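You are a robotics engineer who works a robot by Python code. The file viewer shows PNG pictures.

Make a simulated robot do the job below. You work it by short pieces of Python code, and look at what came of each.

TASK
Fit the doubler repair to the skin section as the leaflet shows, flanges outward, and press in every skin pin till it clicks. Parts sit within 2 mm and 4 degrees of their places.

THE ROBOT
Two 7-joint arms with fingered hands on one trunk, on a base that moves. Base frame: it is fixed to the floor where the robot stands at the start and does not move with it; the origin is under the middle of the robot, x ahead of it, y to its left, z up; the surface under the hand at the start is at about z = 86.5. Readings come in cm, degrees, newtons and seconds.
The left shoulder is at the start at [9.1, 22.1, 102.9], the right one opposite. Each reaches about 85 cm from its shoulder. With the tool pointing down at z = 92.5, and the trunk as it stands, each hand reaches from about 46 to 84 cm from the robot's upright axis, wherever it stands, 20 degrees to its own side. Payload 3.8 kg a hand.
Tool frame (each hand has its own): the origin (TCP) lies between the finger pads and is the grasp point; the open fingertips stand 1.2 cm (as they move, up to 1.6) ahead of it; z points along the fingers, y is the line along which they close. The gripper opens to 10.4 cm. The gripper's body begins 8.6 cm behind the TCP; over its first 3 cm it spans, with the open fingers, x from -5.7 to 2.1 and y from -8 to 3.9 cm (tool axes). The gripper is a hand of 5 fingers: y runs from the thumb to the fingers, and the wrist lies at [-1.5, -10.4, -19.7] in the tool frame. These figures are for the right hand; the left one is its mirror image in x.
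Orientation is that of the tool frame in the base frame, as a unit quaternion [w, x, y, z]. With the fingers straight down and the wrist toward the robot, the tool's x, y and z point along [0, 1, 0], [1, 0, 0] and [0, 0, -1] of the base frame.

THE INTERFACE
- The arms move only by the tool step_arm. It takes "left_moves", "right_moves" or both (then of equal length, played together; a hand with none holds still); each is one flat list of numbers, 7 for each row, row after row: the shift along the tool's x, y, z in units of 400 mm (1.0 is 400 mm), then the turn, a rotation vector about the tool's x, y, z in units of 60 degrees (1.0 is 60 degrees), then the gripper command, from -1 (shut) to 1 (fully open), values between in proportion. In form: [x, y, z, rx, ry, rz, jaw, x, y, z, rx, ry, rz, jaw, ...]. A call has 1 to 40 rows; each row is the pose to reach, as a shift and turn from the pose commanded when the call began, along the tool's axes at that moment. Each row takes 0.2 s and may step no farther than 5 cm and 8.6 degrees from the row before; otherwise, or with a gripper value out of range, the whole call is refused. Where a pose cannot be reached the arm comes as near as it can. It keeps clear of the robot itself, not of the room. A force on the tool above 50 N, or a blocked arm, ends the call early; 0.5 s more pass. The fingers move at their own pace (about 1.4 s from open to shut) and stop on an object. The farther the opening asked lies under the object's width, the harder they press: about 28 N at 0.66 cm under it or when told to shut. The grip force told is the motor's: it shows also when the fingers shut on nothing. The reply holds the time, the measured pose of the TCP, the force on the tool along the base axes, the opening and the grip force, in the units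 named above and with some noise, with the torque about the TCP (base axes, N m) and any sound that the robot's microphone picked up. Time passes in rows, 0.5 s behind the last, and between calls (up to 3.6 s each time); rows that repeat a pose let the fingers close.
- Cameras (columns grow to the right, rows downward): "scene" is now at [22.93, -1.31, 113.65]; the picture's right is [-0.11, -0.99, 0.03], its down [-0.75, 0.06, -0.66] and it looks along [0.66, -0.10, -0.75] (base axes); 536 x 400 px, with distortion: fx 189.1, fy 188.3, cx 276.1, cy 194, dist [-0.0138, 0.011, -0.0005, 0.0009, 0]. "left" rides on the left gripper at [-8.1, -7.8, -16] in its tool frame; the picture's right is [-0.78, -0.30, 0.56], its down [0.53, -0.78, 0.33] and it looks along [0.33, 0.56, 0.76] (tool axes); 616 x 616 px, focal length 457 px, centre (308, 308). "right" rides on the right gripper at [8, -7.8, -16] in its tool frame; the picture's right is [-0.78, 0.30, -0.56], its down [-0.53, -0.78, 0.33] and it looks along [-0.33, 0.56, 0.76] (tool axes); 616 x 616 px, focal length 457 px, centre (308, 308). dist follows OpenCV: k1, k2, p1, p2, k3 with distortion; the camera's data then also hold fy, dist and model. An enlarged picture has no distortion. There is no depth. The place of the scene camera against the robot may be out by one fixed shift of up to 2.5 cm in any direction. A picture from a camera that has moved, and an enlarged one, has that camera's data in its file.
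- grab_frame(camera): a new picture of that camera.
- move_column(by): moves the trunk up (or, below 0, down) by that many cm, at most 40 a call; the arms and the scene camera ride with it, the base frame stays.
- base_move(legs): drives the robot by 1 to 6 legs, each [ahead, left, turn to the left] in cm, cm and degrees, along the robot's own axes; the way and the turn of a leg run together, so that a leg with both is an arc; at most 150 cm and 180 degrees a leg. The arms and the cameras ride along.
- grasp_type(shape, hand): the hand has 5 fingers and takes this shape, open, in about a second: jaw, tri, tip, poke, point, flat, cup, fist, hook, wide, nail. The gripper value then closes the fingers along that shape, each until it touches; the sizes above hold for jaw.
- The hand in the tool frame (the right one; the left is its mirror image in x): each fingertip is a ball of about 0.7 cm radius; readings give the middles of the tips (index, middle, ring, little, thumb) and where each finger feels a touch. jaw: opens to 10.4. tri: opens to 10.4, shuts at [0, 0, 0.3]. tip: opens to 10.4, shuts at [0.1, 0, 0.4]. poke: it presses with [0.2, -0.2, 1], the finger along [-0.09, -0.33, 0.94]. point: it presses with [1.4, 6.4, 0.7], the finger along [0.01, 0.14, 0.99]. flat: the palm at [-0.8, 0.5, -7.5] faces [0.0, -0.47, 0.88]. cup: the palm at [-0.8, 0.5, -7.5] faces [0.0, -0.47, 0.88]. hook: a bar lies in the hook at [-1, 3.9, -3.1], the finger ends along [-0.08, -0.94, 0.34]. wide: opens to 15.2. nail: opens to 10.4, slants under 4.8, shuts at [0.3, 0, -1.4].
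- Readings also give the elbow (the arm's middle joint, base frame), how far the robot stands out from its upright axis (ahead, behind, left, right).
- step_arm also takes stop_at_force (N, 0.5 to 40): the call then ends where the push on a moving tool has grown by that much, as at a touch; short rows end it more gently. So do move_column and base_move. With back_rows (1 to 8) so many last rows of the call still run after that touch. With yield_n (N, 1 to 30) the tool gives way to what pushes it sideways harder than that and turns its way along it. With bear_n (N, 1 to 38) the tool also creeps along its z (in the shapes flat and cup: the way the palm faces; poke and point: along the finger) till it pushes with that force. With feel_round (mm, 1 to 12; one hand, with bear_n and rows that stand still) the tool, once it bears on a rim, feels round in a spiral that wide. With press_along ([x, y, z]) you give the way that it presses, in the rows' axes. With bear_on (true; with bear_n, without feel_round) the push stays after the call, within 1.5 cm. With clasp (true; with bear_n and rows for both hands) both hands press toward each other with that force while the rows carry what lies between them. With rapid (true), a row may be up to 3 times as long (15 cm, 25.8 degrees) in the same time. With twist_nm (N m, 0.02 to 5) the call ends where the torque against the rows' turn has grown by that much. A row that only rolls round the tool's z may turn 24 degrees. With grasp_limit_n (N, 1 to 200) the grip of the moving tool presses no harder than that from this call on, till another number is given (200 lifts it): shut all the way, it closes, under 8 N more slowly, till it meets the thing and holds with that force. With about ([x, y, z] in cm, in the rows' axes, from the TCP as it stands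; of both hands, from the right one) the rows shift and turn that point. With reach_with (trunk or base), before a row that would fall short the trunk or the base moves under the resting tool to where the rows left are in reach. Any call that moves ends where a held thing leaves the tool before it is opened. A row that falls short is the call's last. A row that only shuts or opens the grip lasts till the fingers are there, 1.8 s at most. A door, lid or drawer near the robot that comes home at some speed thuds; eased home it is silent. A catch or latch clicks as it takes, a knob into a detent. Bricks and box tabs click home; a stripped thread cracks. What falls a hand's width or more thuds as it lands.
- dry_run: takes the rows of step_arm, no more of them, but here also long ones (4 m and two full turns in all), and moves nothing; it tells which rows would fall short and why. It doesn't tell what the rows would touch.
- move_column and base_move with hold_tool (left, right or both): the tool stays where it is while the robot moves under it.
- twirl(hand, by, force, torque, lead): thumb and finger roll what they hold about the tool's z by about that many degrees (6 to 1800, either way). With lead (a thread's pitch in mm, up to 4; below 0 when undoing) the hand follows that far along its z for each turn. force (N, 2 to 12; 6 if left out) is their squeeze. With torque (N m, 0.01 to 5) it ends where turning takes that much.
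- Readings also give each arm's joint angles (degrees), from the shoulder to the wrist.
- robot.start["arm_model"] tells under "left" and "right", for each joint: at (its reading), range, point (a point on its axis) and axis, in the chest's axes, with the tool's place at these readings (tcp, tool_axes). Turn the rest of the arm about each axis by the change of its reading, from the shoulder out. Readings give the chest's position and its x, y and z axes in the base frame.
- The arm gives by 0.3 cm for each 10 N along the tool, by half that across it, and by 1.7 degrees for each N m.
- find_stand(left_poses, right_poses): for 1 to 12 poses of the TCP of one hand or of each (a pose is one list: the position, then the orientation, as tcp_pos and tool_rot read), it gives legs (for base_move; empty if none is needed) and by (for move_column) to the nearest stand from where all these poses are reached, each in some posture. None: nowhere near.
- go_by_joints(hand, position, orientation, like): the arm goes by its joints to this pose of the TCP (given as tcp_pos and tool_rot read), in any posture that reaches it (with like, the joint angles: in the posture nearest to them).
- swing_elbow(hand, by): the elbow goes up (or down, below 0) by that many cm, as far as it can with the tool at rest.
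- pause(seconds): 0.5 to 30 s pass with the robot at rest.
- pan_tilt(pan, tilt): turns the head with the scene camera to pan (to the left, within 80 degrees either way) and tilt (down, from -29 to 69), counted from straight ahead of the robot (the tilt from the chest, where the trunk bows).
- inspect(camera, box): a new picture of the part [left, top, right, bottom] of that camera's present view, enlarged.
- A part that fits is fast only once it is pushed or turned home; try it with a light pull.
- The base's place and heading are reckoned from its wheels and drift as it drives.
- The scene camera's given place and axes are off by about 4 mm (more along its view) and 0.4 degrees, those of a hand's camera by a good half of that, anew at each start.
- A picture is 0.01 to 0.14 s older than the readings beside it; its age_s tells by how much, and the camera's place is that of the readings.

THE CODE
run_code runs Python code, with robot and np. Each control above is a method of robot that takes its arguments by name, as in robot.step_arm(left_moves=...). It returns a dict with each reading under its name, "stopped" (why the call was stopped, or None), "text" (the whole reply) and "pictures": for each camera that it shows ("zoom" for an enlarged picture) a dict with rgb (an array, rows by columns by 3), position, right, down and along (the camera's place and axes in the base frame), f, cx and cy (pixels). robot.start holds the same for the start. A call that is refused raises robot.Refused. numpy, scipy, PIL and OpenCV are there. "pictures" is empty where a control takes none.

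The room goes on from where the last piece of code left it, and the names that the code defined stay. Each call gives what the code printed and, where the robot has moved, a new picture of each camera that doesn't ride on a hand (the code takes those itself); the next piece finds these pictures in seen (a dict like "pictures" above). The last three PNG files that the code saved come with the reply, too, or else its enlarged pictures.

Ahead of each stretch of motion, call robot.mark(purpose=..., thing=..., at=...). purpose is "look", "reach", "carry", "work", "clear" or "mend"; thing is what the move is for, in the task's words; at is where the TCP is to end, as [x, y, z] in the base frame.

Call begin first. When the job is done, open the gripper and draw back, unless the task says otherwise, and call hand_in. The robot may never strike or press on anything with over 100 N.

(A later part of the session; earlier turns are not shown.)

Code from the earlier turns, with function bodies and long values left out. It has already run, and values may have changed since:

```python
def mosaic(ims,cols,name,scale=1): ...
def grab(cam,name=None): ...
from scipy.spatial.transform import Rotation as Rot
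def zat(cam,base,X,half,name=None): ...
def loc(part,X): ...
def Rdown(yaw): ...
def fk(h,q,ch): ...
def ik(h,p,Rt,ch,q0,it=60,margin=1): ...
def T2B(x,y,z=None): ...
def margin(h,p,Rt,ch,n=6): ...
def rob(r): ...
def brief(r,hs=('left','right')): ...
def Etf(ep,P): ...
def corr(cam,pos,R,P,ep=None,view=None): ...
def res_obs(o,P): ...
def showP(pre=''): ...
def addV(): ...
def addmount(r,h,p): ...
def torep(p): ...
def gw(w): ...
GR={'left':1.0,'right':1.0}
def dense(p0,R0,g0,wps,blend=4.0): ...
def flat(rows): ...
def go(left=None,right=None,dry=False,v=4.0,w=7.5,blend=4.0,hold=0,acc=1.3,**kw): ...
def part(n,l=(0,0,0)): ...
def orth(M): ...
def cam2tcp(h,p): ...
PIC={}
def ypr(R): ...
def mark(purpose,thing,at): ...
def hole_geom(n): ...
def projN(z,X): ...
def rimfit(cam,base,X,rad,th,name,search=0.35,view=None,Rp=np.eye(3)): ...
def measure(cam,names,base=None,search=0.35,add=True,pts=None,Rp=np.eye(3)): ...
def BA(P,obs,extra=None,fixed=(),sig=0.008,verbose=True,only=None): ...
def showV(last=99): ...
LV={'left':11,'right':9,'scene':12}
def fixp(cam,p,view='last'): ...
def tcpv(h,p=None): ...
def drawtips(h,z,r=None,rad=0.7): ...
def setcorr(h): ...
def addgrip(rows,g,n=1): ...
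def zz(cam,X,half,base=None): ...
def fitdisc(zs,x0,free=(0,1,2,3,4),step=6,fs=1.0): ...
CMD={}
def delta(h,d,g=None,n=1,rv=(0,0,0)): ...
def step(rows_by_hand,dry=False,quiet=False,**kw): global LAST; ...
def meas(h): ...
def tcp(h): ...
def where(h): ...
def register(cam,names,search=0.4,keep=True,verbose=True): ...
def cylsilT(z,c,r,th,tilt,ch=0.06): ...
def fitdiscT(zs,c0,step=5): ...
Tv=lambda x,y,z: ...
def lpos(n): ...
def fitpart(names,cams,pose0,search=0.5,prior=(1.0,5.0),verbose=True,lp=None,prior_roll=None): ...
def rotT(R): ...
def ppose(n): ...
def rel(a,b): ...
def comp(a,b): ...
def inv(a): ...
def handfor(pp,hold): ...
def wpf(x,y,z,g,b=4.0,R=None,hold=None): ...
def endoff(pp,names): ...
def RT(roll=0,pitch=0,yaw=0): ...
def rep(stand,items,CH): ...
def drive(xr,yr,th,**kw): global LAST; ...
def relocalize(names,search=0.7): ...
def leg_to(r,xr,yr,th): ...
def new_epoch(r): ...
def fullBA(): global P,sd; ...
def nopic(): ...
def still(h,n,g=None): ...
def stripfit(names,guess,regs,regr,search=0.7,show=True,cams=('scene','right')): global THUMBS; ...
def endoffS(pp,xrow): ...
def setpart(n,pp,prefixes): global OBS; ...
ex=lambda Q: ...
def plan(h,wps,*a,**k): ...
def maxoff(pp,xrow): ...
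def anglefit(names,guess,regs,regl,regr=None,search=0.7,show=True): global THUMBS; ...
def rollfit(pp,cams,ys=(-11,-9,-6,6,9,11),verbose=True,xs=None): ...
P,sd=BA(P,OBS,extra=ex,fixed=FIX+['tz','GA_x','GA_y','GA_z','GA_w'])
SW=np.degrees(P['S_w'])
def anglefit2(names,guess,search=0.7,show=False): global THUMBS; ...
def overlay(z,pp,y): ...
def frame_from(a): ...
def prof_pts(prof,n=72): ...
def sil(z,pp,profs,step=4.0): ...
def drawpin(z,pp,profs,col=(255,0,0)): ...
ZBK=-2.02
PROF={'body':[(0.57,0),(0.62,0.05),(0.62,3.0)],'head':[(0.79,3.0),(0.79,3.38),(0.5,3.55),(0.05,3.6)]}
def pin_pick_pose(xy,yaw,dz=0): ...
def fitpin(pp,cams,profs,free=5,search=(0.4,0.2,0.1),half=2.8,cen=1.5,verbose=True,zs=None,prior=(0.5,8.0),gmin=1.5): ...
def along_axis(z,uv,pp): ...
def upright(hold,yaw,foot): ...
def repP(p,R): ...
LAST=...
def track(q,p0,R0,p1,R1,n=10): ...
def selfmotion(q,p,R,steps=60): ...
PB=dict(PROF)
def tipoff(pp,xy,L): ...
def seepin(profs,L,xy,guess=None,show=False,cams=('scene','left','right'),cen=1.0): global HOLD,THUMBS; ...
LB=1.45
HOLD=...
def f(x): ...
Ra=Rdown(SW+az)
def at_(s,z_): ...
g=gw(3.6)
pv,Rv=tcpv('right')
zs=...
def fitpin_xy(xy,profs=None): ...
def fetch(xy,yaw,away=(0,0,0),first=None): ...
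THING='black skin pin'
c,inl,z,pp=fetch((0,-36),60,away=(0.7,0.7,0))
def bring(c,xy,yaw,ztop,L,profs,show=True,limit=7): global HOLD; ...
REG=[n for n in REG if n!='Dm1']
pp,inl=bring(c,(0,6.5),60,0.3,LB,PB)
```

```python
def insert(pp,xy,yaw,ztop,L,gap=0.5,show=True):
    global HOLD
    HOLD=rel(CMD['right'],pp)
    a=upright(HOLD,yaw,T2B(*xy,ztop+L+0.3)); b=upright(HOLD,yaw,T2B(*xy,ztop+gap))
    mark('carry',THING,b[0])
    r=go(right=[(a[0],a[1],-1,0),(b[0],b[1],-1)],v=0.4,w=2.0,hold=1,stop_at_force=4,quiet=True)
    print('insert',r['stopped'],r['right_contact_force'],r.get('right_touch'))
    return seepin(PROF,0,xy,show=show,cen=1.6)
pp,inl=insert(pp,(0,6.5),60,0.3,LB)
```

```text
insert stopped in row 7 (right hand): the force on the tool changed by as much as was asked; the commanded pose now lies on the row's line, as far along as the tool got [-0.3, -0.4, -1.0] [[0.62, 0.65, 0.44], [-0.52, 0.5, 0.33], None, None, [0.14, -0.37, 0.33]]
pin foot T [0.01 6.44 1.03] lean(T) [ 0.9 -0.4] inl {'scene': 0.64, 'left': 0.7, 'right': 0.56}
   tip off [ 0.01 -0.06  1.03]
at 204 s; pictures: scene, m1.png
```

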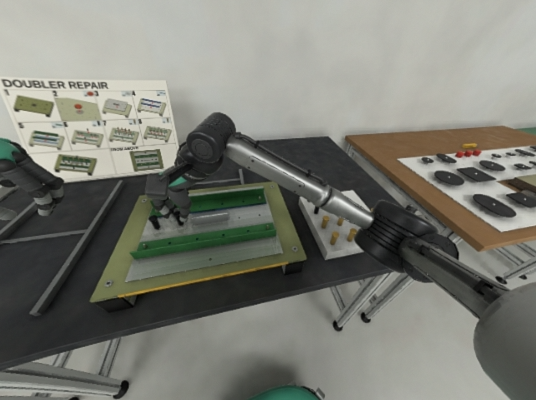

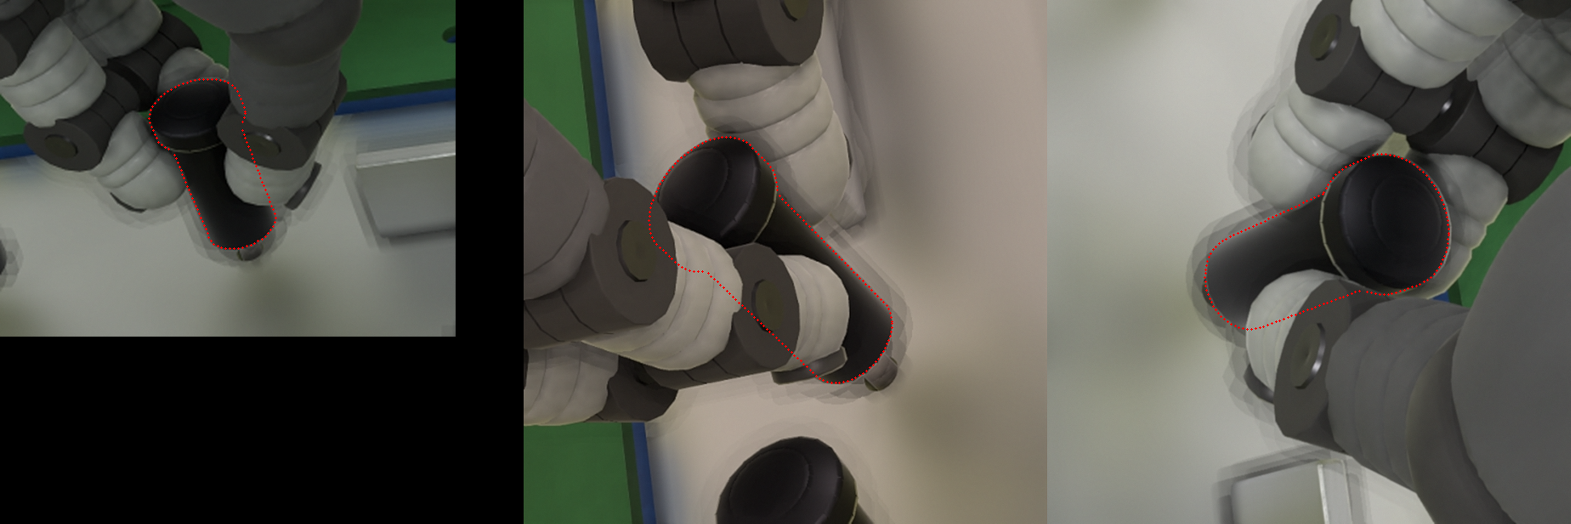

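```python
r=step({'right':delta('right',Tv(0,0.04,-0.35),n=2)},stop_at_force=7,quiet=True); print(r['stopped'],r['right_contact_force'],r.get('right_touch'))
pp,inl=seepin(PROF,0,(0,6.5),guess=pp,cen=1.6)
def resync(h='right'):
    if LV.get(h) is not None and any(abs(P['V%d_%d'%(LV[h],k)])>0 for k in range(6)): CMD[h]=tcpv(h)
resync()
if loc('S',pp[0])[2]<1.1 and abs(pp[1][2,2])>0.99:
    c,inl,z,pq=fetch((0,-31.5),60,first=gw(2.3))
    register('scene',REG,keep=False,verbose=False); register('left',REG,keep=False,verbose=False); THUMBS=[]
    pp,zs,_=fitpin(pp,['scene','left'],PROF,cen=1.6)
    mosaic([drawpin(z,pq,PROF)]+[drawpin(z_,pp,PROF) for z_ in zs],3,'m1.png',0.7)
```

```text
None [-0.2, 0.3, 3.1] [[0.65, 0.67, 0.36], [-0.47, 0.53, 0.28], None, None, [0.08, -0.4, 0.29]]
pin foot T [0.02 6.46 1.01] lean(T) [0.5 1.2] inl {'scene': 0.59, 'left': 0.68, 'right': 0.65}
   tip off [ 0.02 -0.04  1.01]
fetch (0, -31.5) None [0.2, -0.9, -0.8] q [29.6, 73.3, -17.3, 105.0, 98.5, -68.1, -38.8] elbow z 106.37 None
   pin in tool [0.03 0.03 0.06] inl 0.86
pin foot T [0.02 6.47 0.96] lean(T) [0.3 0.2] inl {'scene': 0.93, 'left': 0.99}
at 209 s; pictures: scene, m1.png
```

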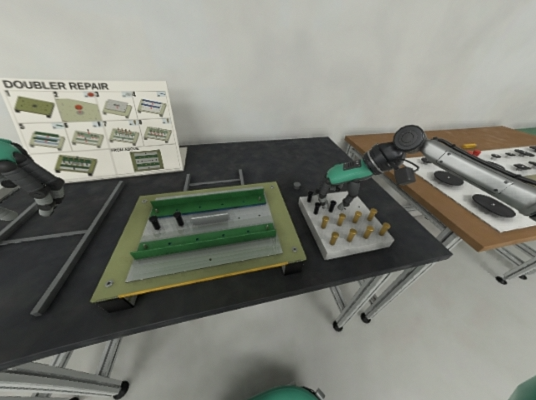

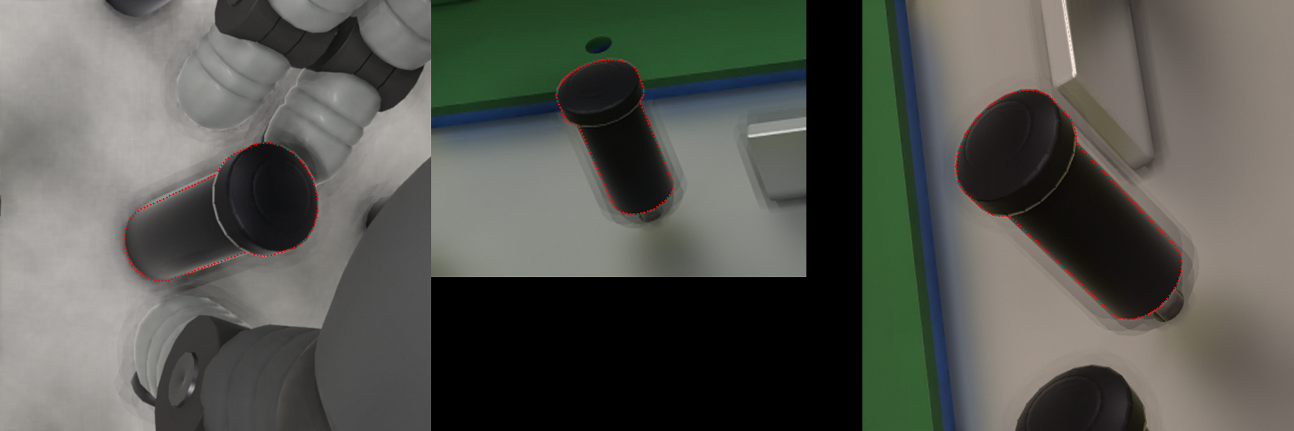

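```python
REG=[n for n in REG if n!='Dm2']
pp,inl=bring(c,(0,-6.5),60,0.3,LB,PB)
```

```text
grip None w 0.43 gf 5.3 F [0.2, 1.6, 0.1] [[0.48, 0.47, 0.46], [-0.44, 0.62, 0.36], None, None, [-0.07, -0.51, 0.34]]
bring (0, -6.5) None [-0.7, 0.0, -0.8] q [60.7, 40.1, -43.4, 111.6, 69.0, -79.6, -0.9] elbow z 100.75 [[0.51, 0.37, 0.44], [-0.63, 0.45, 0.3], None, None, [-0.06, -0.6, 0.32]]
pin foot T [ 0.07 -6.67  2.6 ] lean(T) [-0.9  1.9] inl {'scene': 0.63, 'left': 0.57, 'right': 0.6}
   tip off [ 0.09 -0.22  1.15]
at 215 s; pictures: scene, m1.png
```

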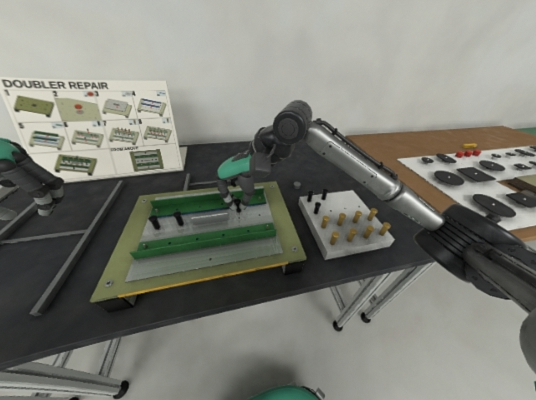

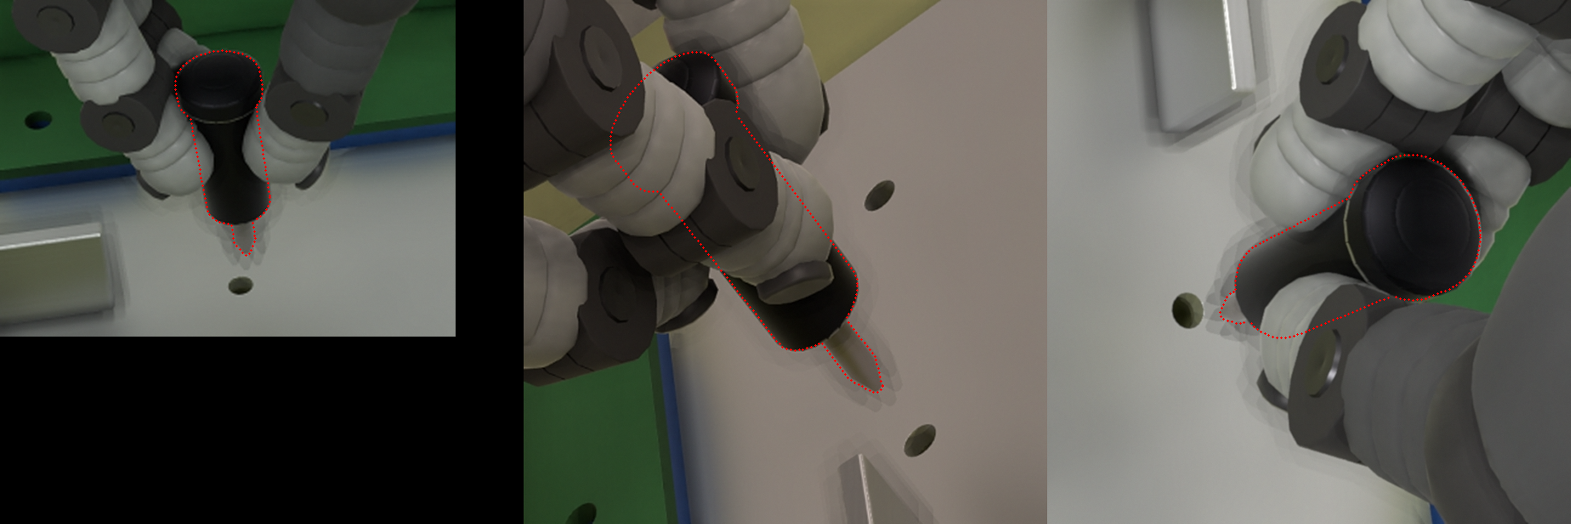

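```python
REG=[n for n in REG if n!='Dm3']
pp,inl=insert(pp,(0,-6.5),60,0.3,LB)
```

```text
insert stopped in row 6 (right hand): the force on the tool changed by as much as was asked; the commanded pose now lies on the row's line, as far along as the tool got [0.1, -0.7, -2.6] [[0.53, 0.3, 0.37], [-0.55, 0.53, 0.27], None, None, [-0.05, -0.55, 0.23]]
pin foot T [ 0.07 -6.54  1.02] lean(T) [2.7 1.1] inl {'scene': 0.64, 'left': 0.5, 'right': 0.59}
   tip off [ 0.07 -0.04  1.02]
at 216 s; pictures: scene, m1.png
```

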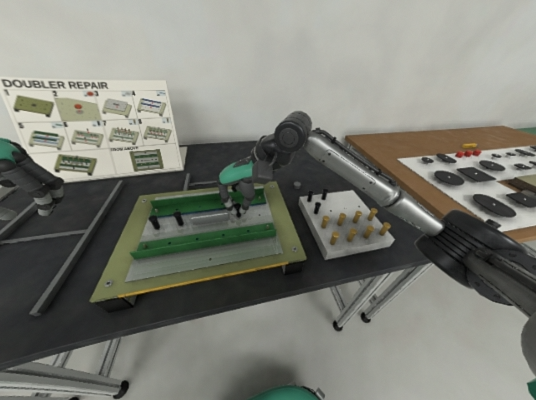

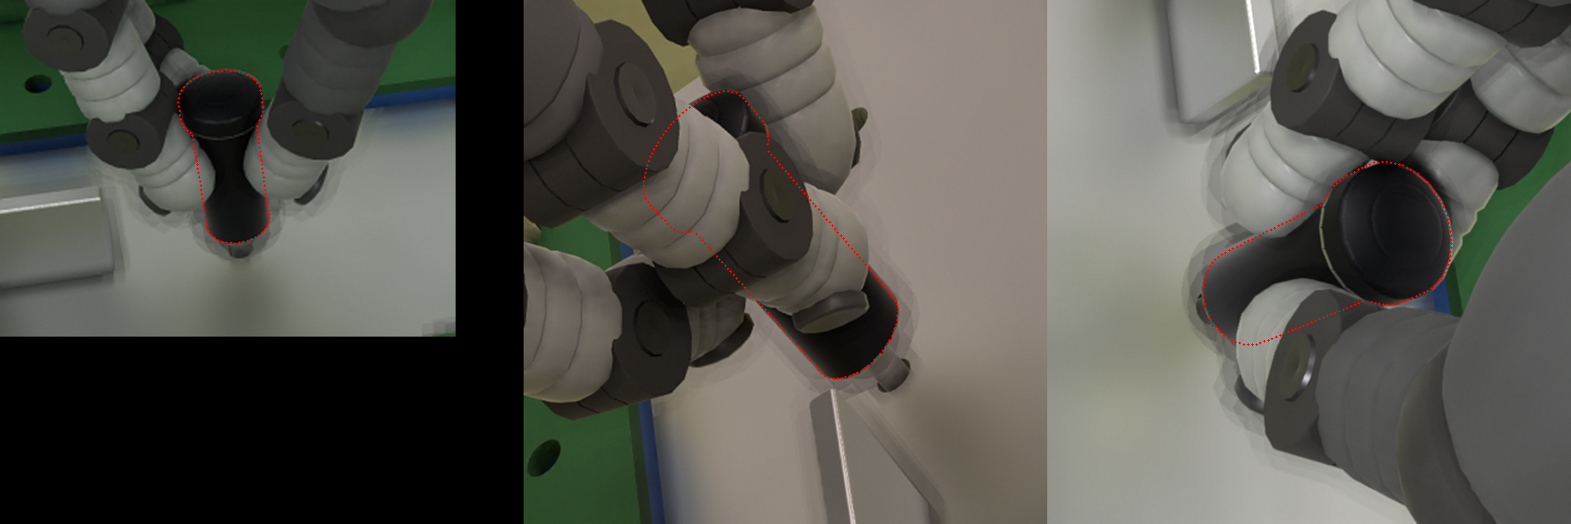

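```python
c,inl,z,pp=fetch((5,-31.5),60,first=gw(2.3))
mosaic([drawpin(z,pp,PROF)],1,'m1.png',0.7)
```

```text
fetch (5, -31.5) None [0.6, -0.7, 0.7] q [45.4, 62.6, -25.8, 92.4, 92.5, -75.7, -41.4] elbow z 103.63 None
   pin in tool [0.25 0.18 0.25] inl 0.83
at 221 s; pictures: scene, m1.png
```

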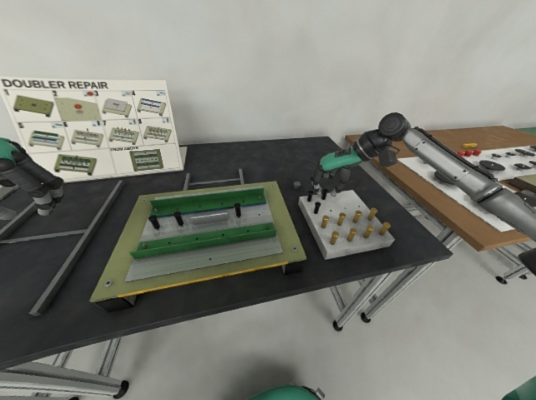

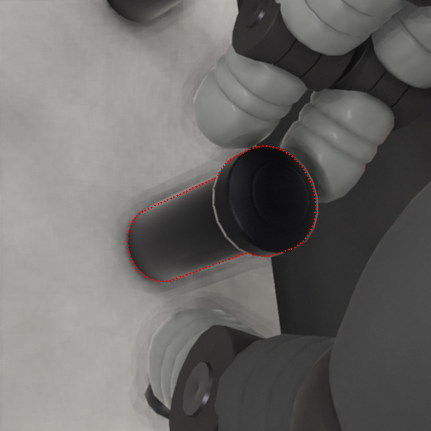

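```python
pp,inl=bring(c,(0,-11.5),60,0.3,LB,PB)
```

```text
grip None w 0.52 gf 4.8 F [0.1, 0.3, -0.2] [[0.52, 0.23, 0.35], [-0.55, 0.5, 0.38], None, None, [-0.05, -0.57, 0.17]]
bring (0, -11.5) None [-0.3, -0.4, -0.9] q [57.3, 47.7, -38.5, 113.2, 74.8, -79.0, -6.3] elbow z 101.57 [[0.47, 0.36, 0.43], [-0.62, 0.53, 0.4], None, None, [-0.14, -0.53, 0.22]]
pin foot T [  0.04 -11.73   2.75] lean(T) [ 1.1 -0.8] inl {'scene': 0.58, 'left': 0.66, 'right': 0.52}
   tip off [ 0.01 -0.21  1.3 ]
at 226 s; pictures: scene, m1.png
```

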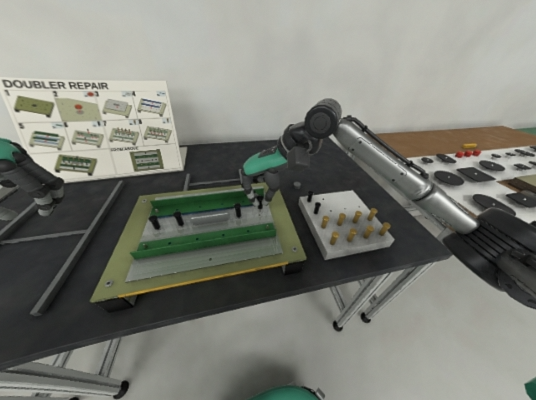

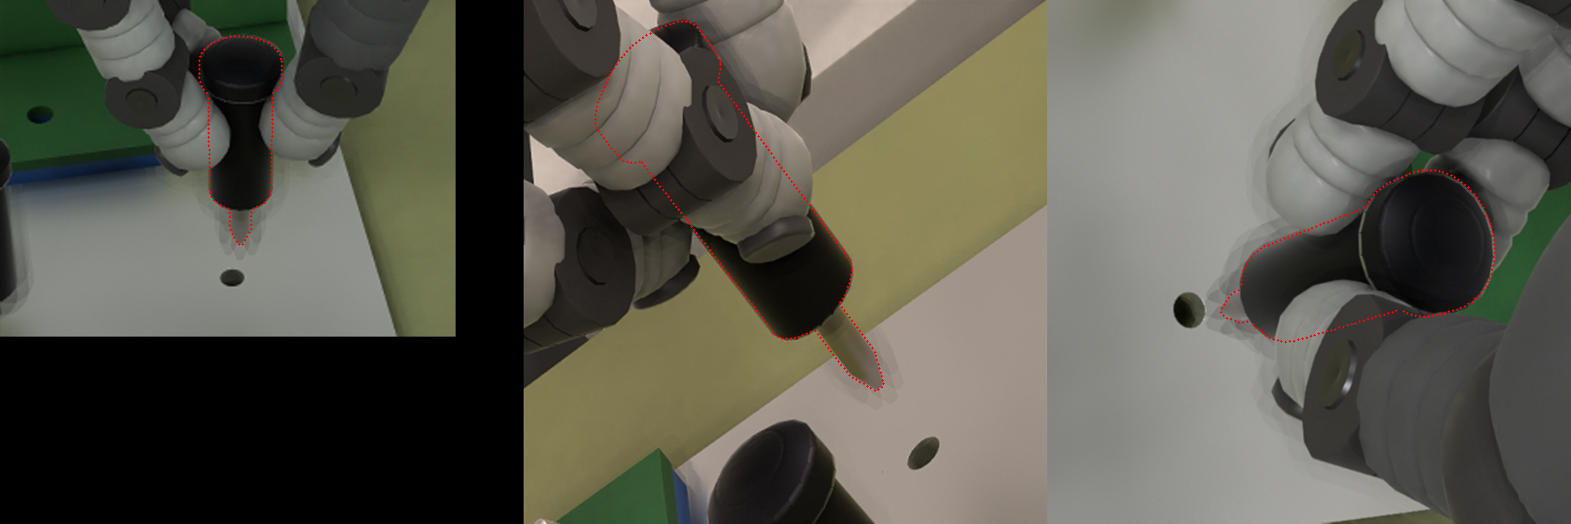

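```python
REG=[n for n in REG if n!='Dm4']
pp,inl=insert(pp,(0,-11.5),60,0.3,LB)
```

```text
insert stopped in row 7 (right hand): the force on the tool changed by as much as was asked; the commanded pose now lies on the row's line, as far along as the tool got [-0.7, 0.2, -3.3] [[0.46, 0.4, 0.36], [-0.59, 0.53, 0.24], None, None, [-0.06, -0.65, 0.34]]
pin foot T [  0.02 -11.51   1.  ] lean(T) [1.1 1.9] inl {'scene': 0.66, 'left': 0.56, 'right': 0.53}
   tip off [ 0.02 -0.01  1.  ]
at 227 s; pictures: scene, m1.png
```

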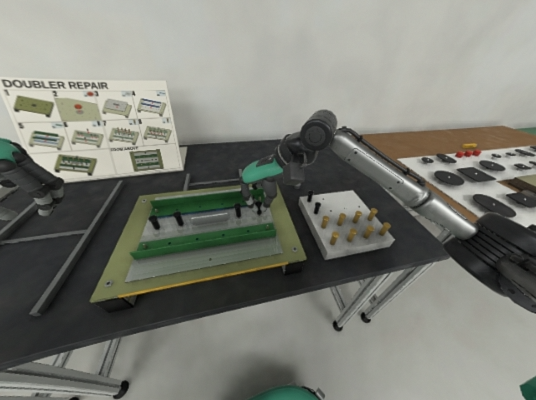

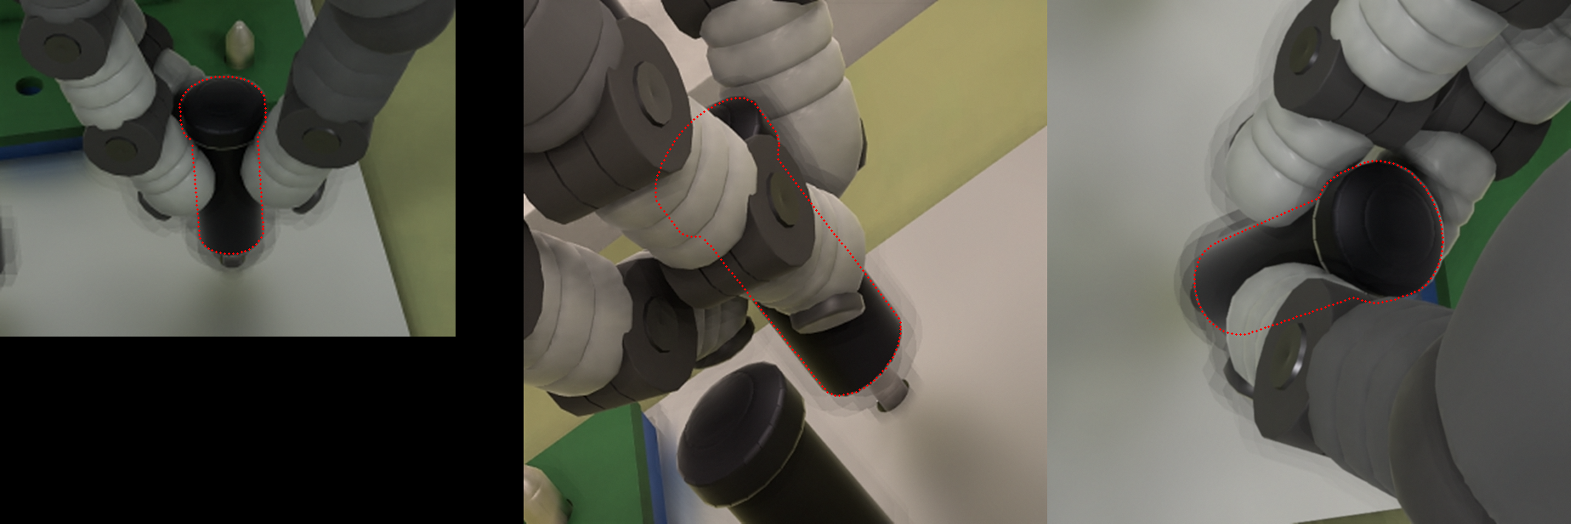

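```python
c,inl,z,pp=fetch((5,-27),60,first=gw(2.3))
mosaic([drawpin(z,pp,PROF)],1,'m1.png',0.7)
print(LAST['right_fingertips'])
p,R=meas('right'); print(np.array([R.T@(np.array(t)-np.array(LAST['right_tcp_pos'])) for t in LAST['right_fingertips']]))
```

```text
fetch (5, -27) None [-0.9, -0.2, -0.3] q [46.3, 59.4, -27.8, 97.5, 87.8, -74.4, -34.4] elbow z 102.67 None
   pin in tool [-0.16  0.23  0.43] inl 0.85
[[0.74, 1.93, 0.44], [-0.86, 1.93, 0.38], [-2.46, -0.7, -5.47], [-3.58, -0.87, -6.17], [-0.06, -1.98, 0.3]]
[[65.02 28.84 89.98]
 [66.51 28.26 90.02]
 [67.09 25.2  95.85]
 [68.08 24.63 96.54]
 [64.35 24.91 90.1 ]]
at 231 s; pictures: scene, m1.png
```

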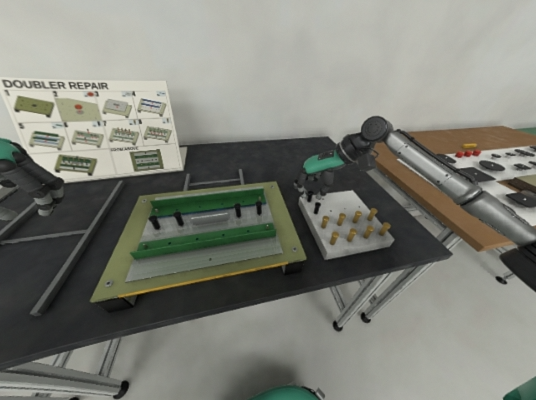

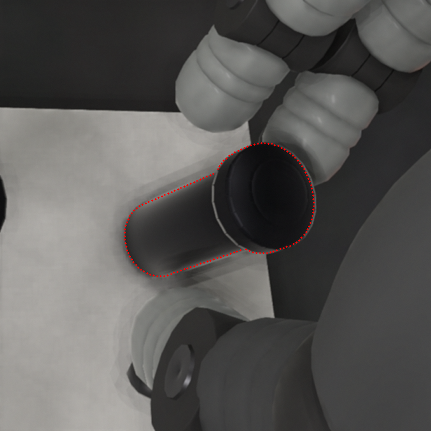

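```python
pp,inl=bring(c,(10,0),60,0.3,LB,PB)
```

```text
grip None w 0.32 gf 5.0 F [0.5, 0.6, 0.2] [[0.46, 0.45, 0.56], [-0.59, 0.47, 0.35], None, None, [-0.05, -0.67, 0.21]]
bring (10, 0) None [0.7, 0.0, -0.3] q [72.5, 20.7, -48.2, 80.6, 65.1, -77.5, -11.1] elbow z 103.05 [[0.48, 0.46, 0.45], [-0.49, 0.43, 0.38], None, None, [-0.04, -0.59, 0.33]]
pin foot T [ 9.84 -0.25  2.64] lean(T) [1.  0.8] inl {'scene': 0.64, 'left': 0.68, 'right': 0.66}
   tip off [-0.19 -0.27  1.19]
at 237 s; pictures: scene, m1.png
```

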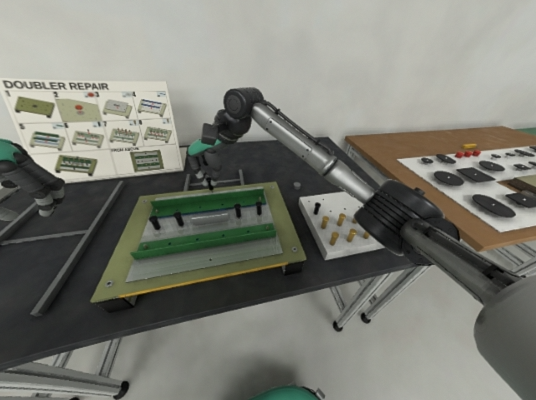

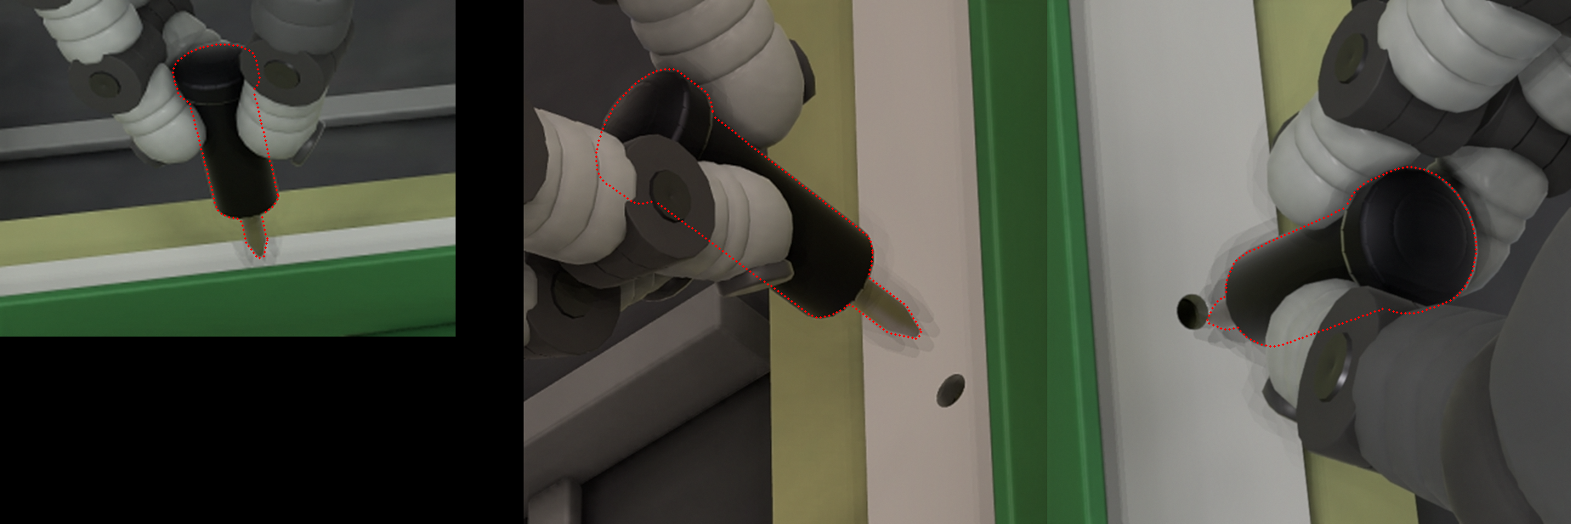

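```python
REG=[n for n in REG if n!='Dfc']
pp,inl=insert(pp,(10,0),60,0.3,LB)
```

```text
insert stopped in row 7 (right hand): the force on the tool changed by as much as was asked; the commanded pose now lies on the row's line, as far along as the tool got [0.7, 0.6, -2.3] [[0.47, 0.24, 0.41], [-0.5, 0.34, 0.46], None, None, [-0.04, -0.68, 0.24]]
pin foot T [10.03 -0.05  1.01] lean(T) [1.  0.5] inl {'scene': 0.6, 'left': 0.65, 'right': 0.61}
   tip off [ 0.03 -0.05  1.01]
at 239 s; pictures: scene, m1.png
```

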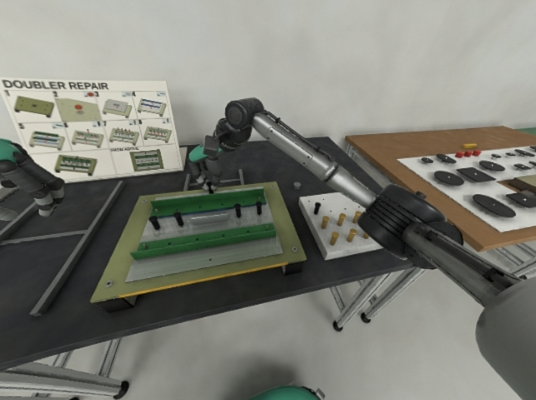

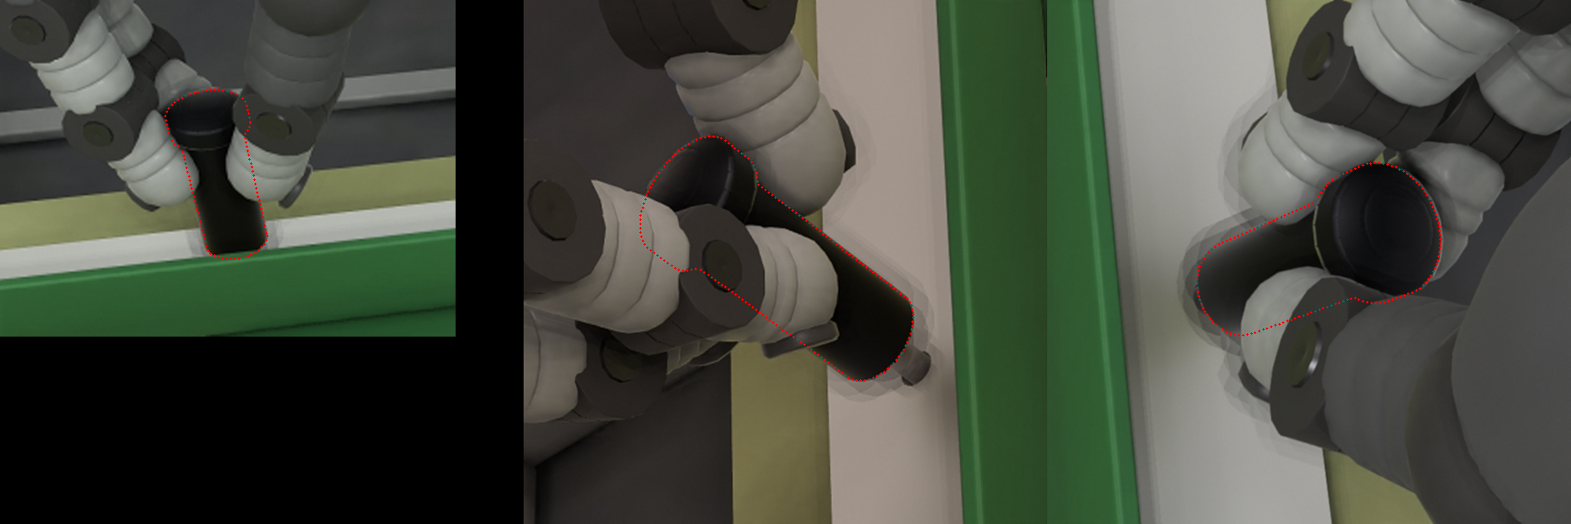

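```python
c,inl,z,pp=fetch((0,-27),65,first=gw(2.3))
mosaic([drawpin(z,pp,PROF)],1,'m1.png',0.7)
for yaw in (70,80,85):
    hp,hR=upright((np.array([0,0.13,2.7]),CMD['right'][1].T),yaw,T2B(-10,0,1.0))
    p=CMD['right'][0]
    go(right=[(p+[0,0,8],CMD['right'][1],-1),(hp+[0,0,5],hR,-1),(hp,hR,-1)],dry=True)
```

```text
fetch (0, -27) None [0.1, 0.4, -0.2] q [38.1, 67.5, -24.3, 106.5, 94.5, -71.6, -36.7] elbow z 104.36 None
   pin in tool [0.11 0.07 0.22] inl 0.88
dry: every row is in reach
right 
dry: every row is in reach
right 
dry: every row is in reach
right
at 243 s; pictures: scene, m1.png
```

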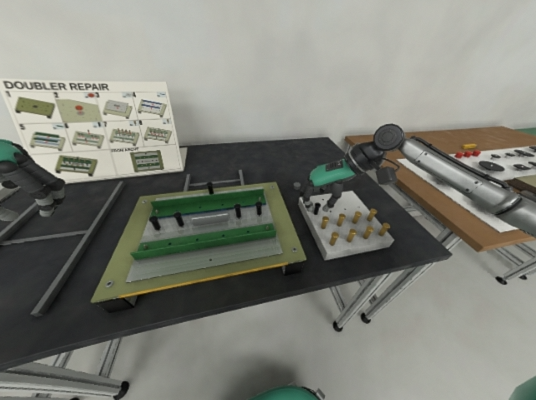

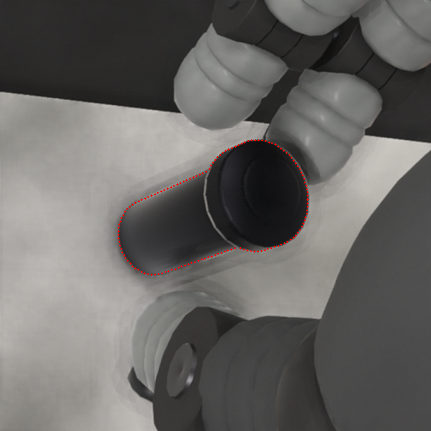

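```python
pp,inl=bring(c,(-10,0),80,0.3,LB,PB)
```

```text
grip None w 0.22 gf 6.6 F [0.3, -0.7, -0.2] [[0.39, 0.39, 0.3], [-0.49, 0.76, 0.35], None, None, [-0.15, -0.57, 0.29]]
bring (-10, 0) None [0.4, 0.4, 0.0] q [61.0, 34.8, -48.6, 121.3, 73.6, -81.8, -4.7] elbow z 100.1 [[0.38, 0.34, 0.26], [-0.62, 0.71, 0.4], None, None, [-0.11, -0.46, 0.29]]
pin foot T [-9.75  0.03  2.71] lean(T) [ 0.5 -0.6] inl {'scene': 0.52, 'left': 0.54, 'right': 0.48}
   tip off [0.23 0.05 1.26]
at 248 s; pictures: scene, m1.png
```

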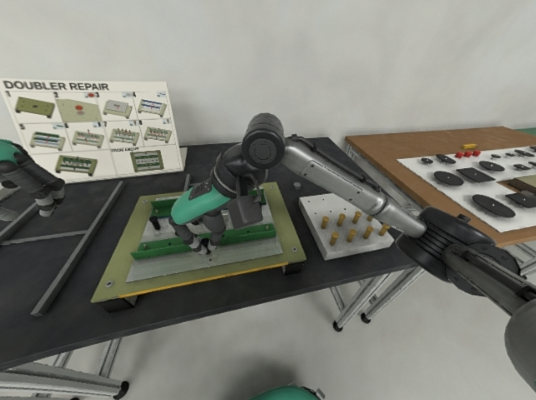

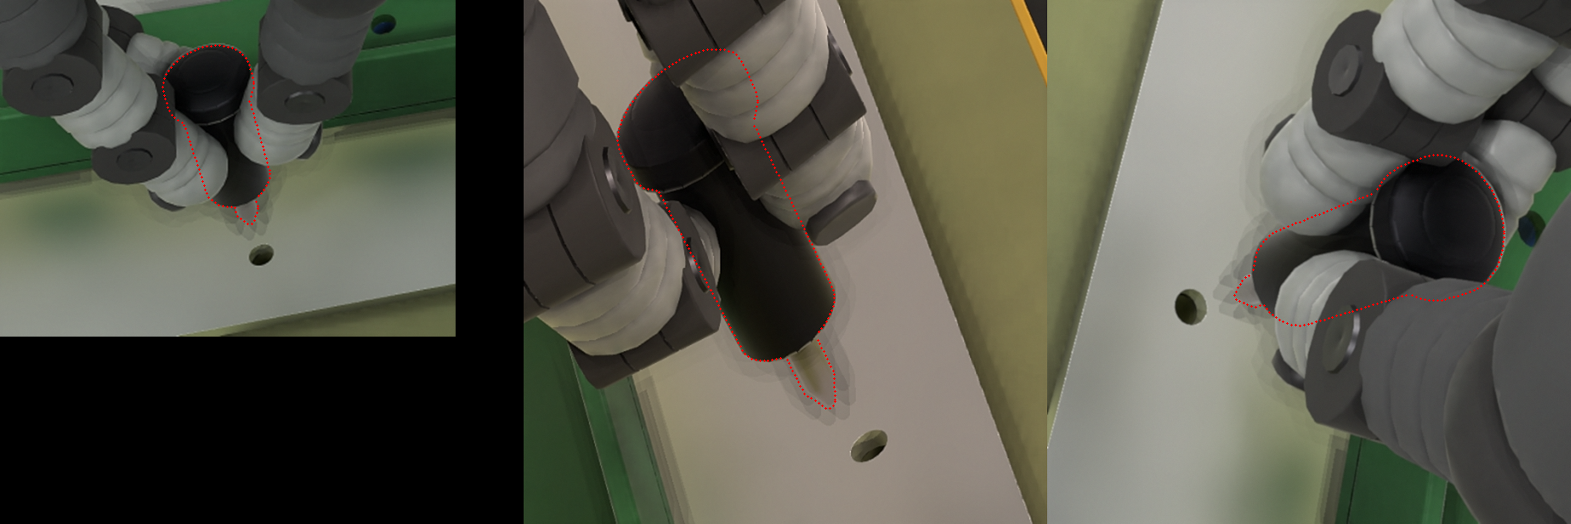

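```python
REG=[n for n in REG if n!='Dnc']
pp,inl=insert(pp,(-10,0),80,0.3,LB)
```

```text
insert stopped in row 7 (right hand): the force on the tool changed by as much as was asked; the commanded pose now lies on the row's line, as far along as the tool got [0.4, 0.3, -3.6] [[0.4, 0.43, 0.13], [-0.59, 0.71, 0.35], None, None, [-0.11, -0.5, 0.36]]
pin foot T [-9.98 -0.04  0.99] lean(T) [1.2 0.1] inl {'scene': 0.46, 'left': 0.53, 'right': 0.47}
   tip off [ 0.02 -0.04  0.99]
at 250 s; pictures: scene, m1.png
```

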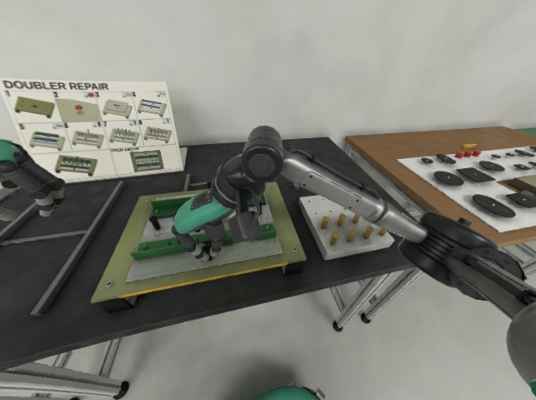

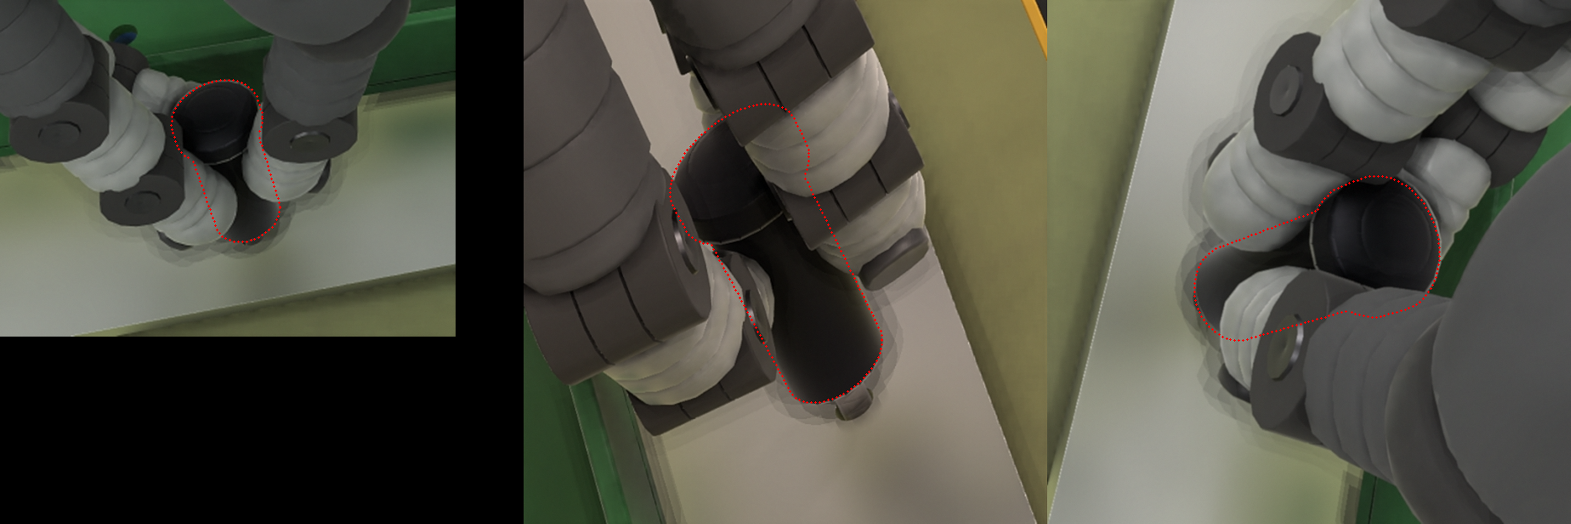

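```python
for xy in [(-10,-40.5),(-5,-40.5)]:
  for yaw in (50,60):
    p,R=CMD['right']; tp,Rp=pin_pick_pose(xy,yaw)
    r=go(right=[(p+[0,0,4.5],R,-0.5,1.8),(tp+[0,0,6],Rp,-0.5,2.5),(tp,Rp,-0.5)],dry=True)
print(r['text'])
PK=np.array([-0.2,-0.2,1.0])
def poke_pose(X,yaw):
    R=Rdown(SW+yaw); return X-R@PK,R
for yaw in (-50,-65,-75):
    wl=[]
    for xy in [(0,11.5),(0,6.5),(10,0),(0,-6.5),(0,-11.5),(-10,0)]:
        p,R=poke_pose(T2B(*xy,4.0),yaw); wl.append((p,R,-0.5,0))
    r=go(left=wl,dry=True,v=4.9,acc=5)
print(r['text'])
print({k:[j['range'] for j in robot.start['arm_model'][k]['joints']] if 'joints' in robot.start['arm_model'][k] else robot.start['arm_model'][k] for k in ['left']})
print(LAST['left_joint angles'],LAST['left_elbow'])
```

```text
dry: every row is in reach
right 
dry: every row is in reach
right 
dry: every row is in reach
right 
dry: every row is in reach
right 
every row is in reach
right fingertips at the last pose, as now bent (base frame): [[41.8, -62.8, 90.3], [43.7, -62.9, 90.3], [44.7, -64.8, 97.2], [45.7, -65.5, 97.8], [42.2, -64.5, 90.4]]
dry: every row is in reach
left 
dry: every row is in reach
left 
dry: every row is in reach
left 
every row is in reach
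left fingertips at the last pose, as now bent (base frame): [[31.5, -26.5, 94.6], [33.0, -25.8, 94.6], [33.5, -22.6, 100.5], [34.5, -22.1, 101.1], [30.6, -22.4, 94.7]]
{'left': {'at': [121.72, 5.93, -60.16, 89.48, 65.54, -115.17, 72.19], 'range': [[-66.0, 170.0], [-23.0, 147.0], [-147.0, 147.0], [2.0, 144.0], [-164.0, 164.0], [-115.0, 115.0], [-172.0, 172.0]], 'point': [[3.96, 15.22, 0.02], [3.96, 22.12, 0.02], [11.37, 23.03, 4.6], [28.12, 22.59, 16.69], [28.76, 13.88, 23.21], [24.79, -5.34, 33.81], [29.22, -5.34, 30.54]], 'axis': [[0.0, -1.0, 0.0001], [-0.5261, 0.0001, 0.8504], [-0.8459, -0.1034, -0.5232], [0.5, -0.495, -0.7106], [0.1779, 0.8617, -0.4752], [-0.5644, -0.3062, -0.7666], [-0.8053, -0.0003, 0.5929]], 'slides': [False, False, False, False, False, False, False], 'tcp': [40.44, -6.84, 17.9], 'tool_axes': [[-0.0005, 1.0, -0.0001], [0.9581, 0.0005, 0.2863], [0.2863, 0.0, -0.9581]]}}
[114.6, 67.3, -97.0, 94.6, 126.1, -74.9, -54.7] [-0.51, 17.49, 117.09]
at 250 s; pictures: scene
```

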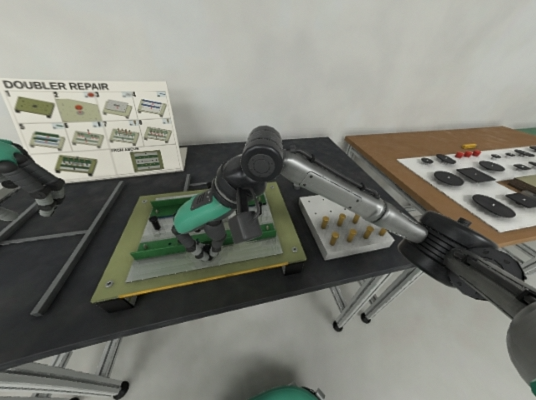

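```python
ch=(np.array(LAST['chest position']),np.array(LAST['chest axes']).T)
q0=np.array(LAST['right_joint angles'])
x,R,pts,_=fk('right',q0,ch); print(x,LAST['right_tcp_pos'],pts[1],pts[3])
def simpath(h,q,poses,n=12):
    x,R,_,_=fk(h,q,ch)
    for p1,R1 in poses:
        p1=torep(p1); 
        rv=Rot.from_matrix(R1@R.T).as_rotvec()
        for s in np.linspace(0,1,n+1)[1:]:
            q,e,pts=ik(h,x+(p1-x)*s,Rot.from_rotvec(rv*s).as_matrix()@R,ch,q)
        x,R=p1,R1
    return q.round(0),round(e,2),pts[3].round(1)
print(torep(CMD['right'][0]),CMD['right'][0])
for xy,yaw in [((0,-27),65),((5,-31.5),60),((-5,-27),60),((-10,-27),60),((-5,-40.5),60),((-10,-40.5),60),((-10,-40.5),40),((-10,-40.5),80)]:
    print(xy,yaw,simpath('right',q0,[pin_pick_pose(xy,yaw,6),pin_pick_pose(xy,yaw)]))
```

```text
[ 31.15 -24.32  93.73] [31.15, -24.21, 93.64] [  2.62 -53.94 113.83] [ 26.19 -63.83  99.42]
[ 31.14 -24.37  93.58] [ 31.23 -23.92  93.58]
(0, -27) 65 (array([ 40.,  69., -27., 107.,  96., -70., -37.]), np.float64(0.0), array([ 16.8, -78.1, 105.3]))
(5, -31.5) 60 (array([ 46.,  64., -29.,  93.,  94., -74., -41.]), np.float64(0.0), array([ 18.9, -76.4, 104.3]))
(-5, -27) 60 (array([ 28.,  87., -24., 120., 103., -54., -30.]), np.float64(0.0), array([ 12.6, -81.5, 112.3]))
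(-10, -27) 60 (array([ 31., 105., -35., 130., 115., -39., -36.]), np.float64(0.01), array([  9.3, -81.8, 120.3]))
(-5, -40.5) 60 (array([ 32., 103., -38., 105., 133., -52., -65.]), np.float64(0.0), array([  9.5, -82. , 119.3]))
(-10, -40.5) 60 (array([ 42., 113., -53., 114., 140., -48., -71.]), np.float64(0.0), array([  5.4, -81.8, 122.6]))
(-10, -40.5) 40 (array([ 47., 119., -59., 123., 130., -34., -47.]), np.float64(0.0), array([  3. , -81.5, 124. ]))
(-10, -40.5) 80 (array([ 34., 107., -43., 106., 140., -63., -87.]), np.float64(0.0), array([  8.4, -81.9, 120.7]))
at 250 s; pictures: none, as the robot has not moved
```

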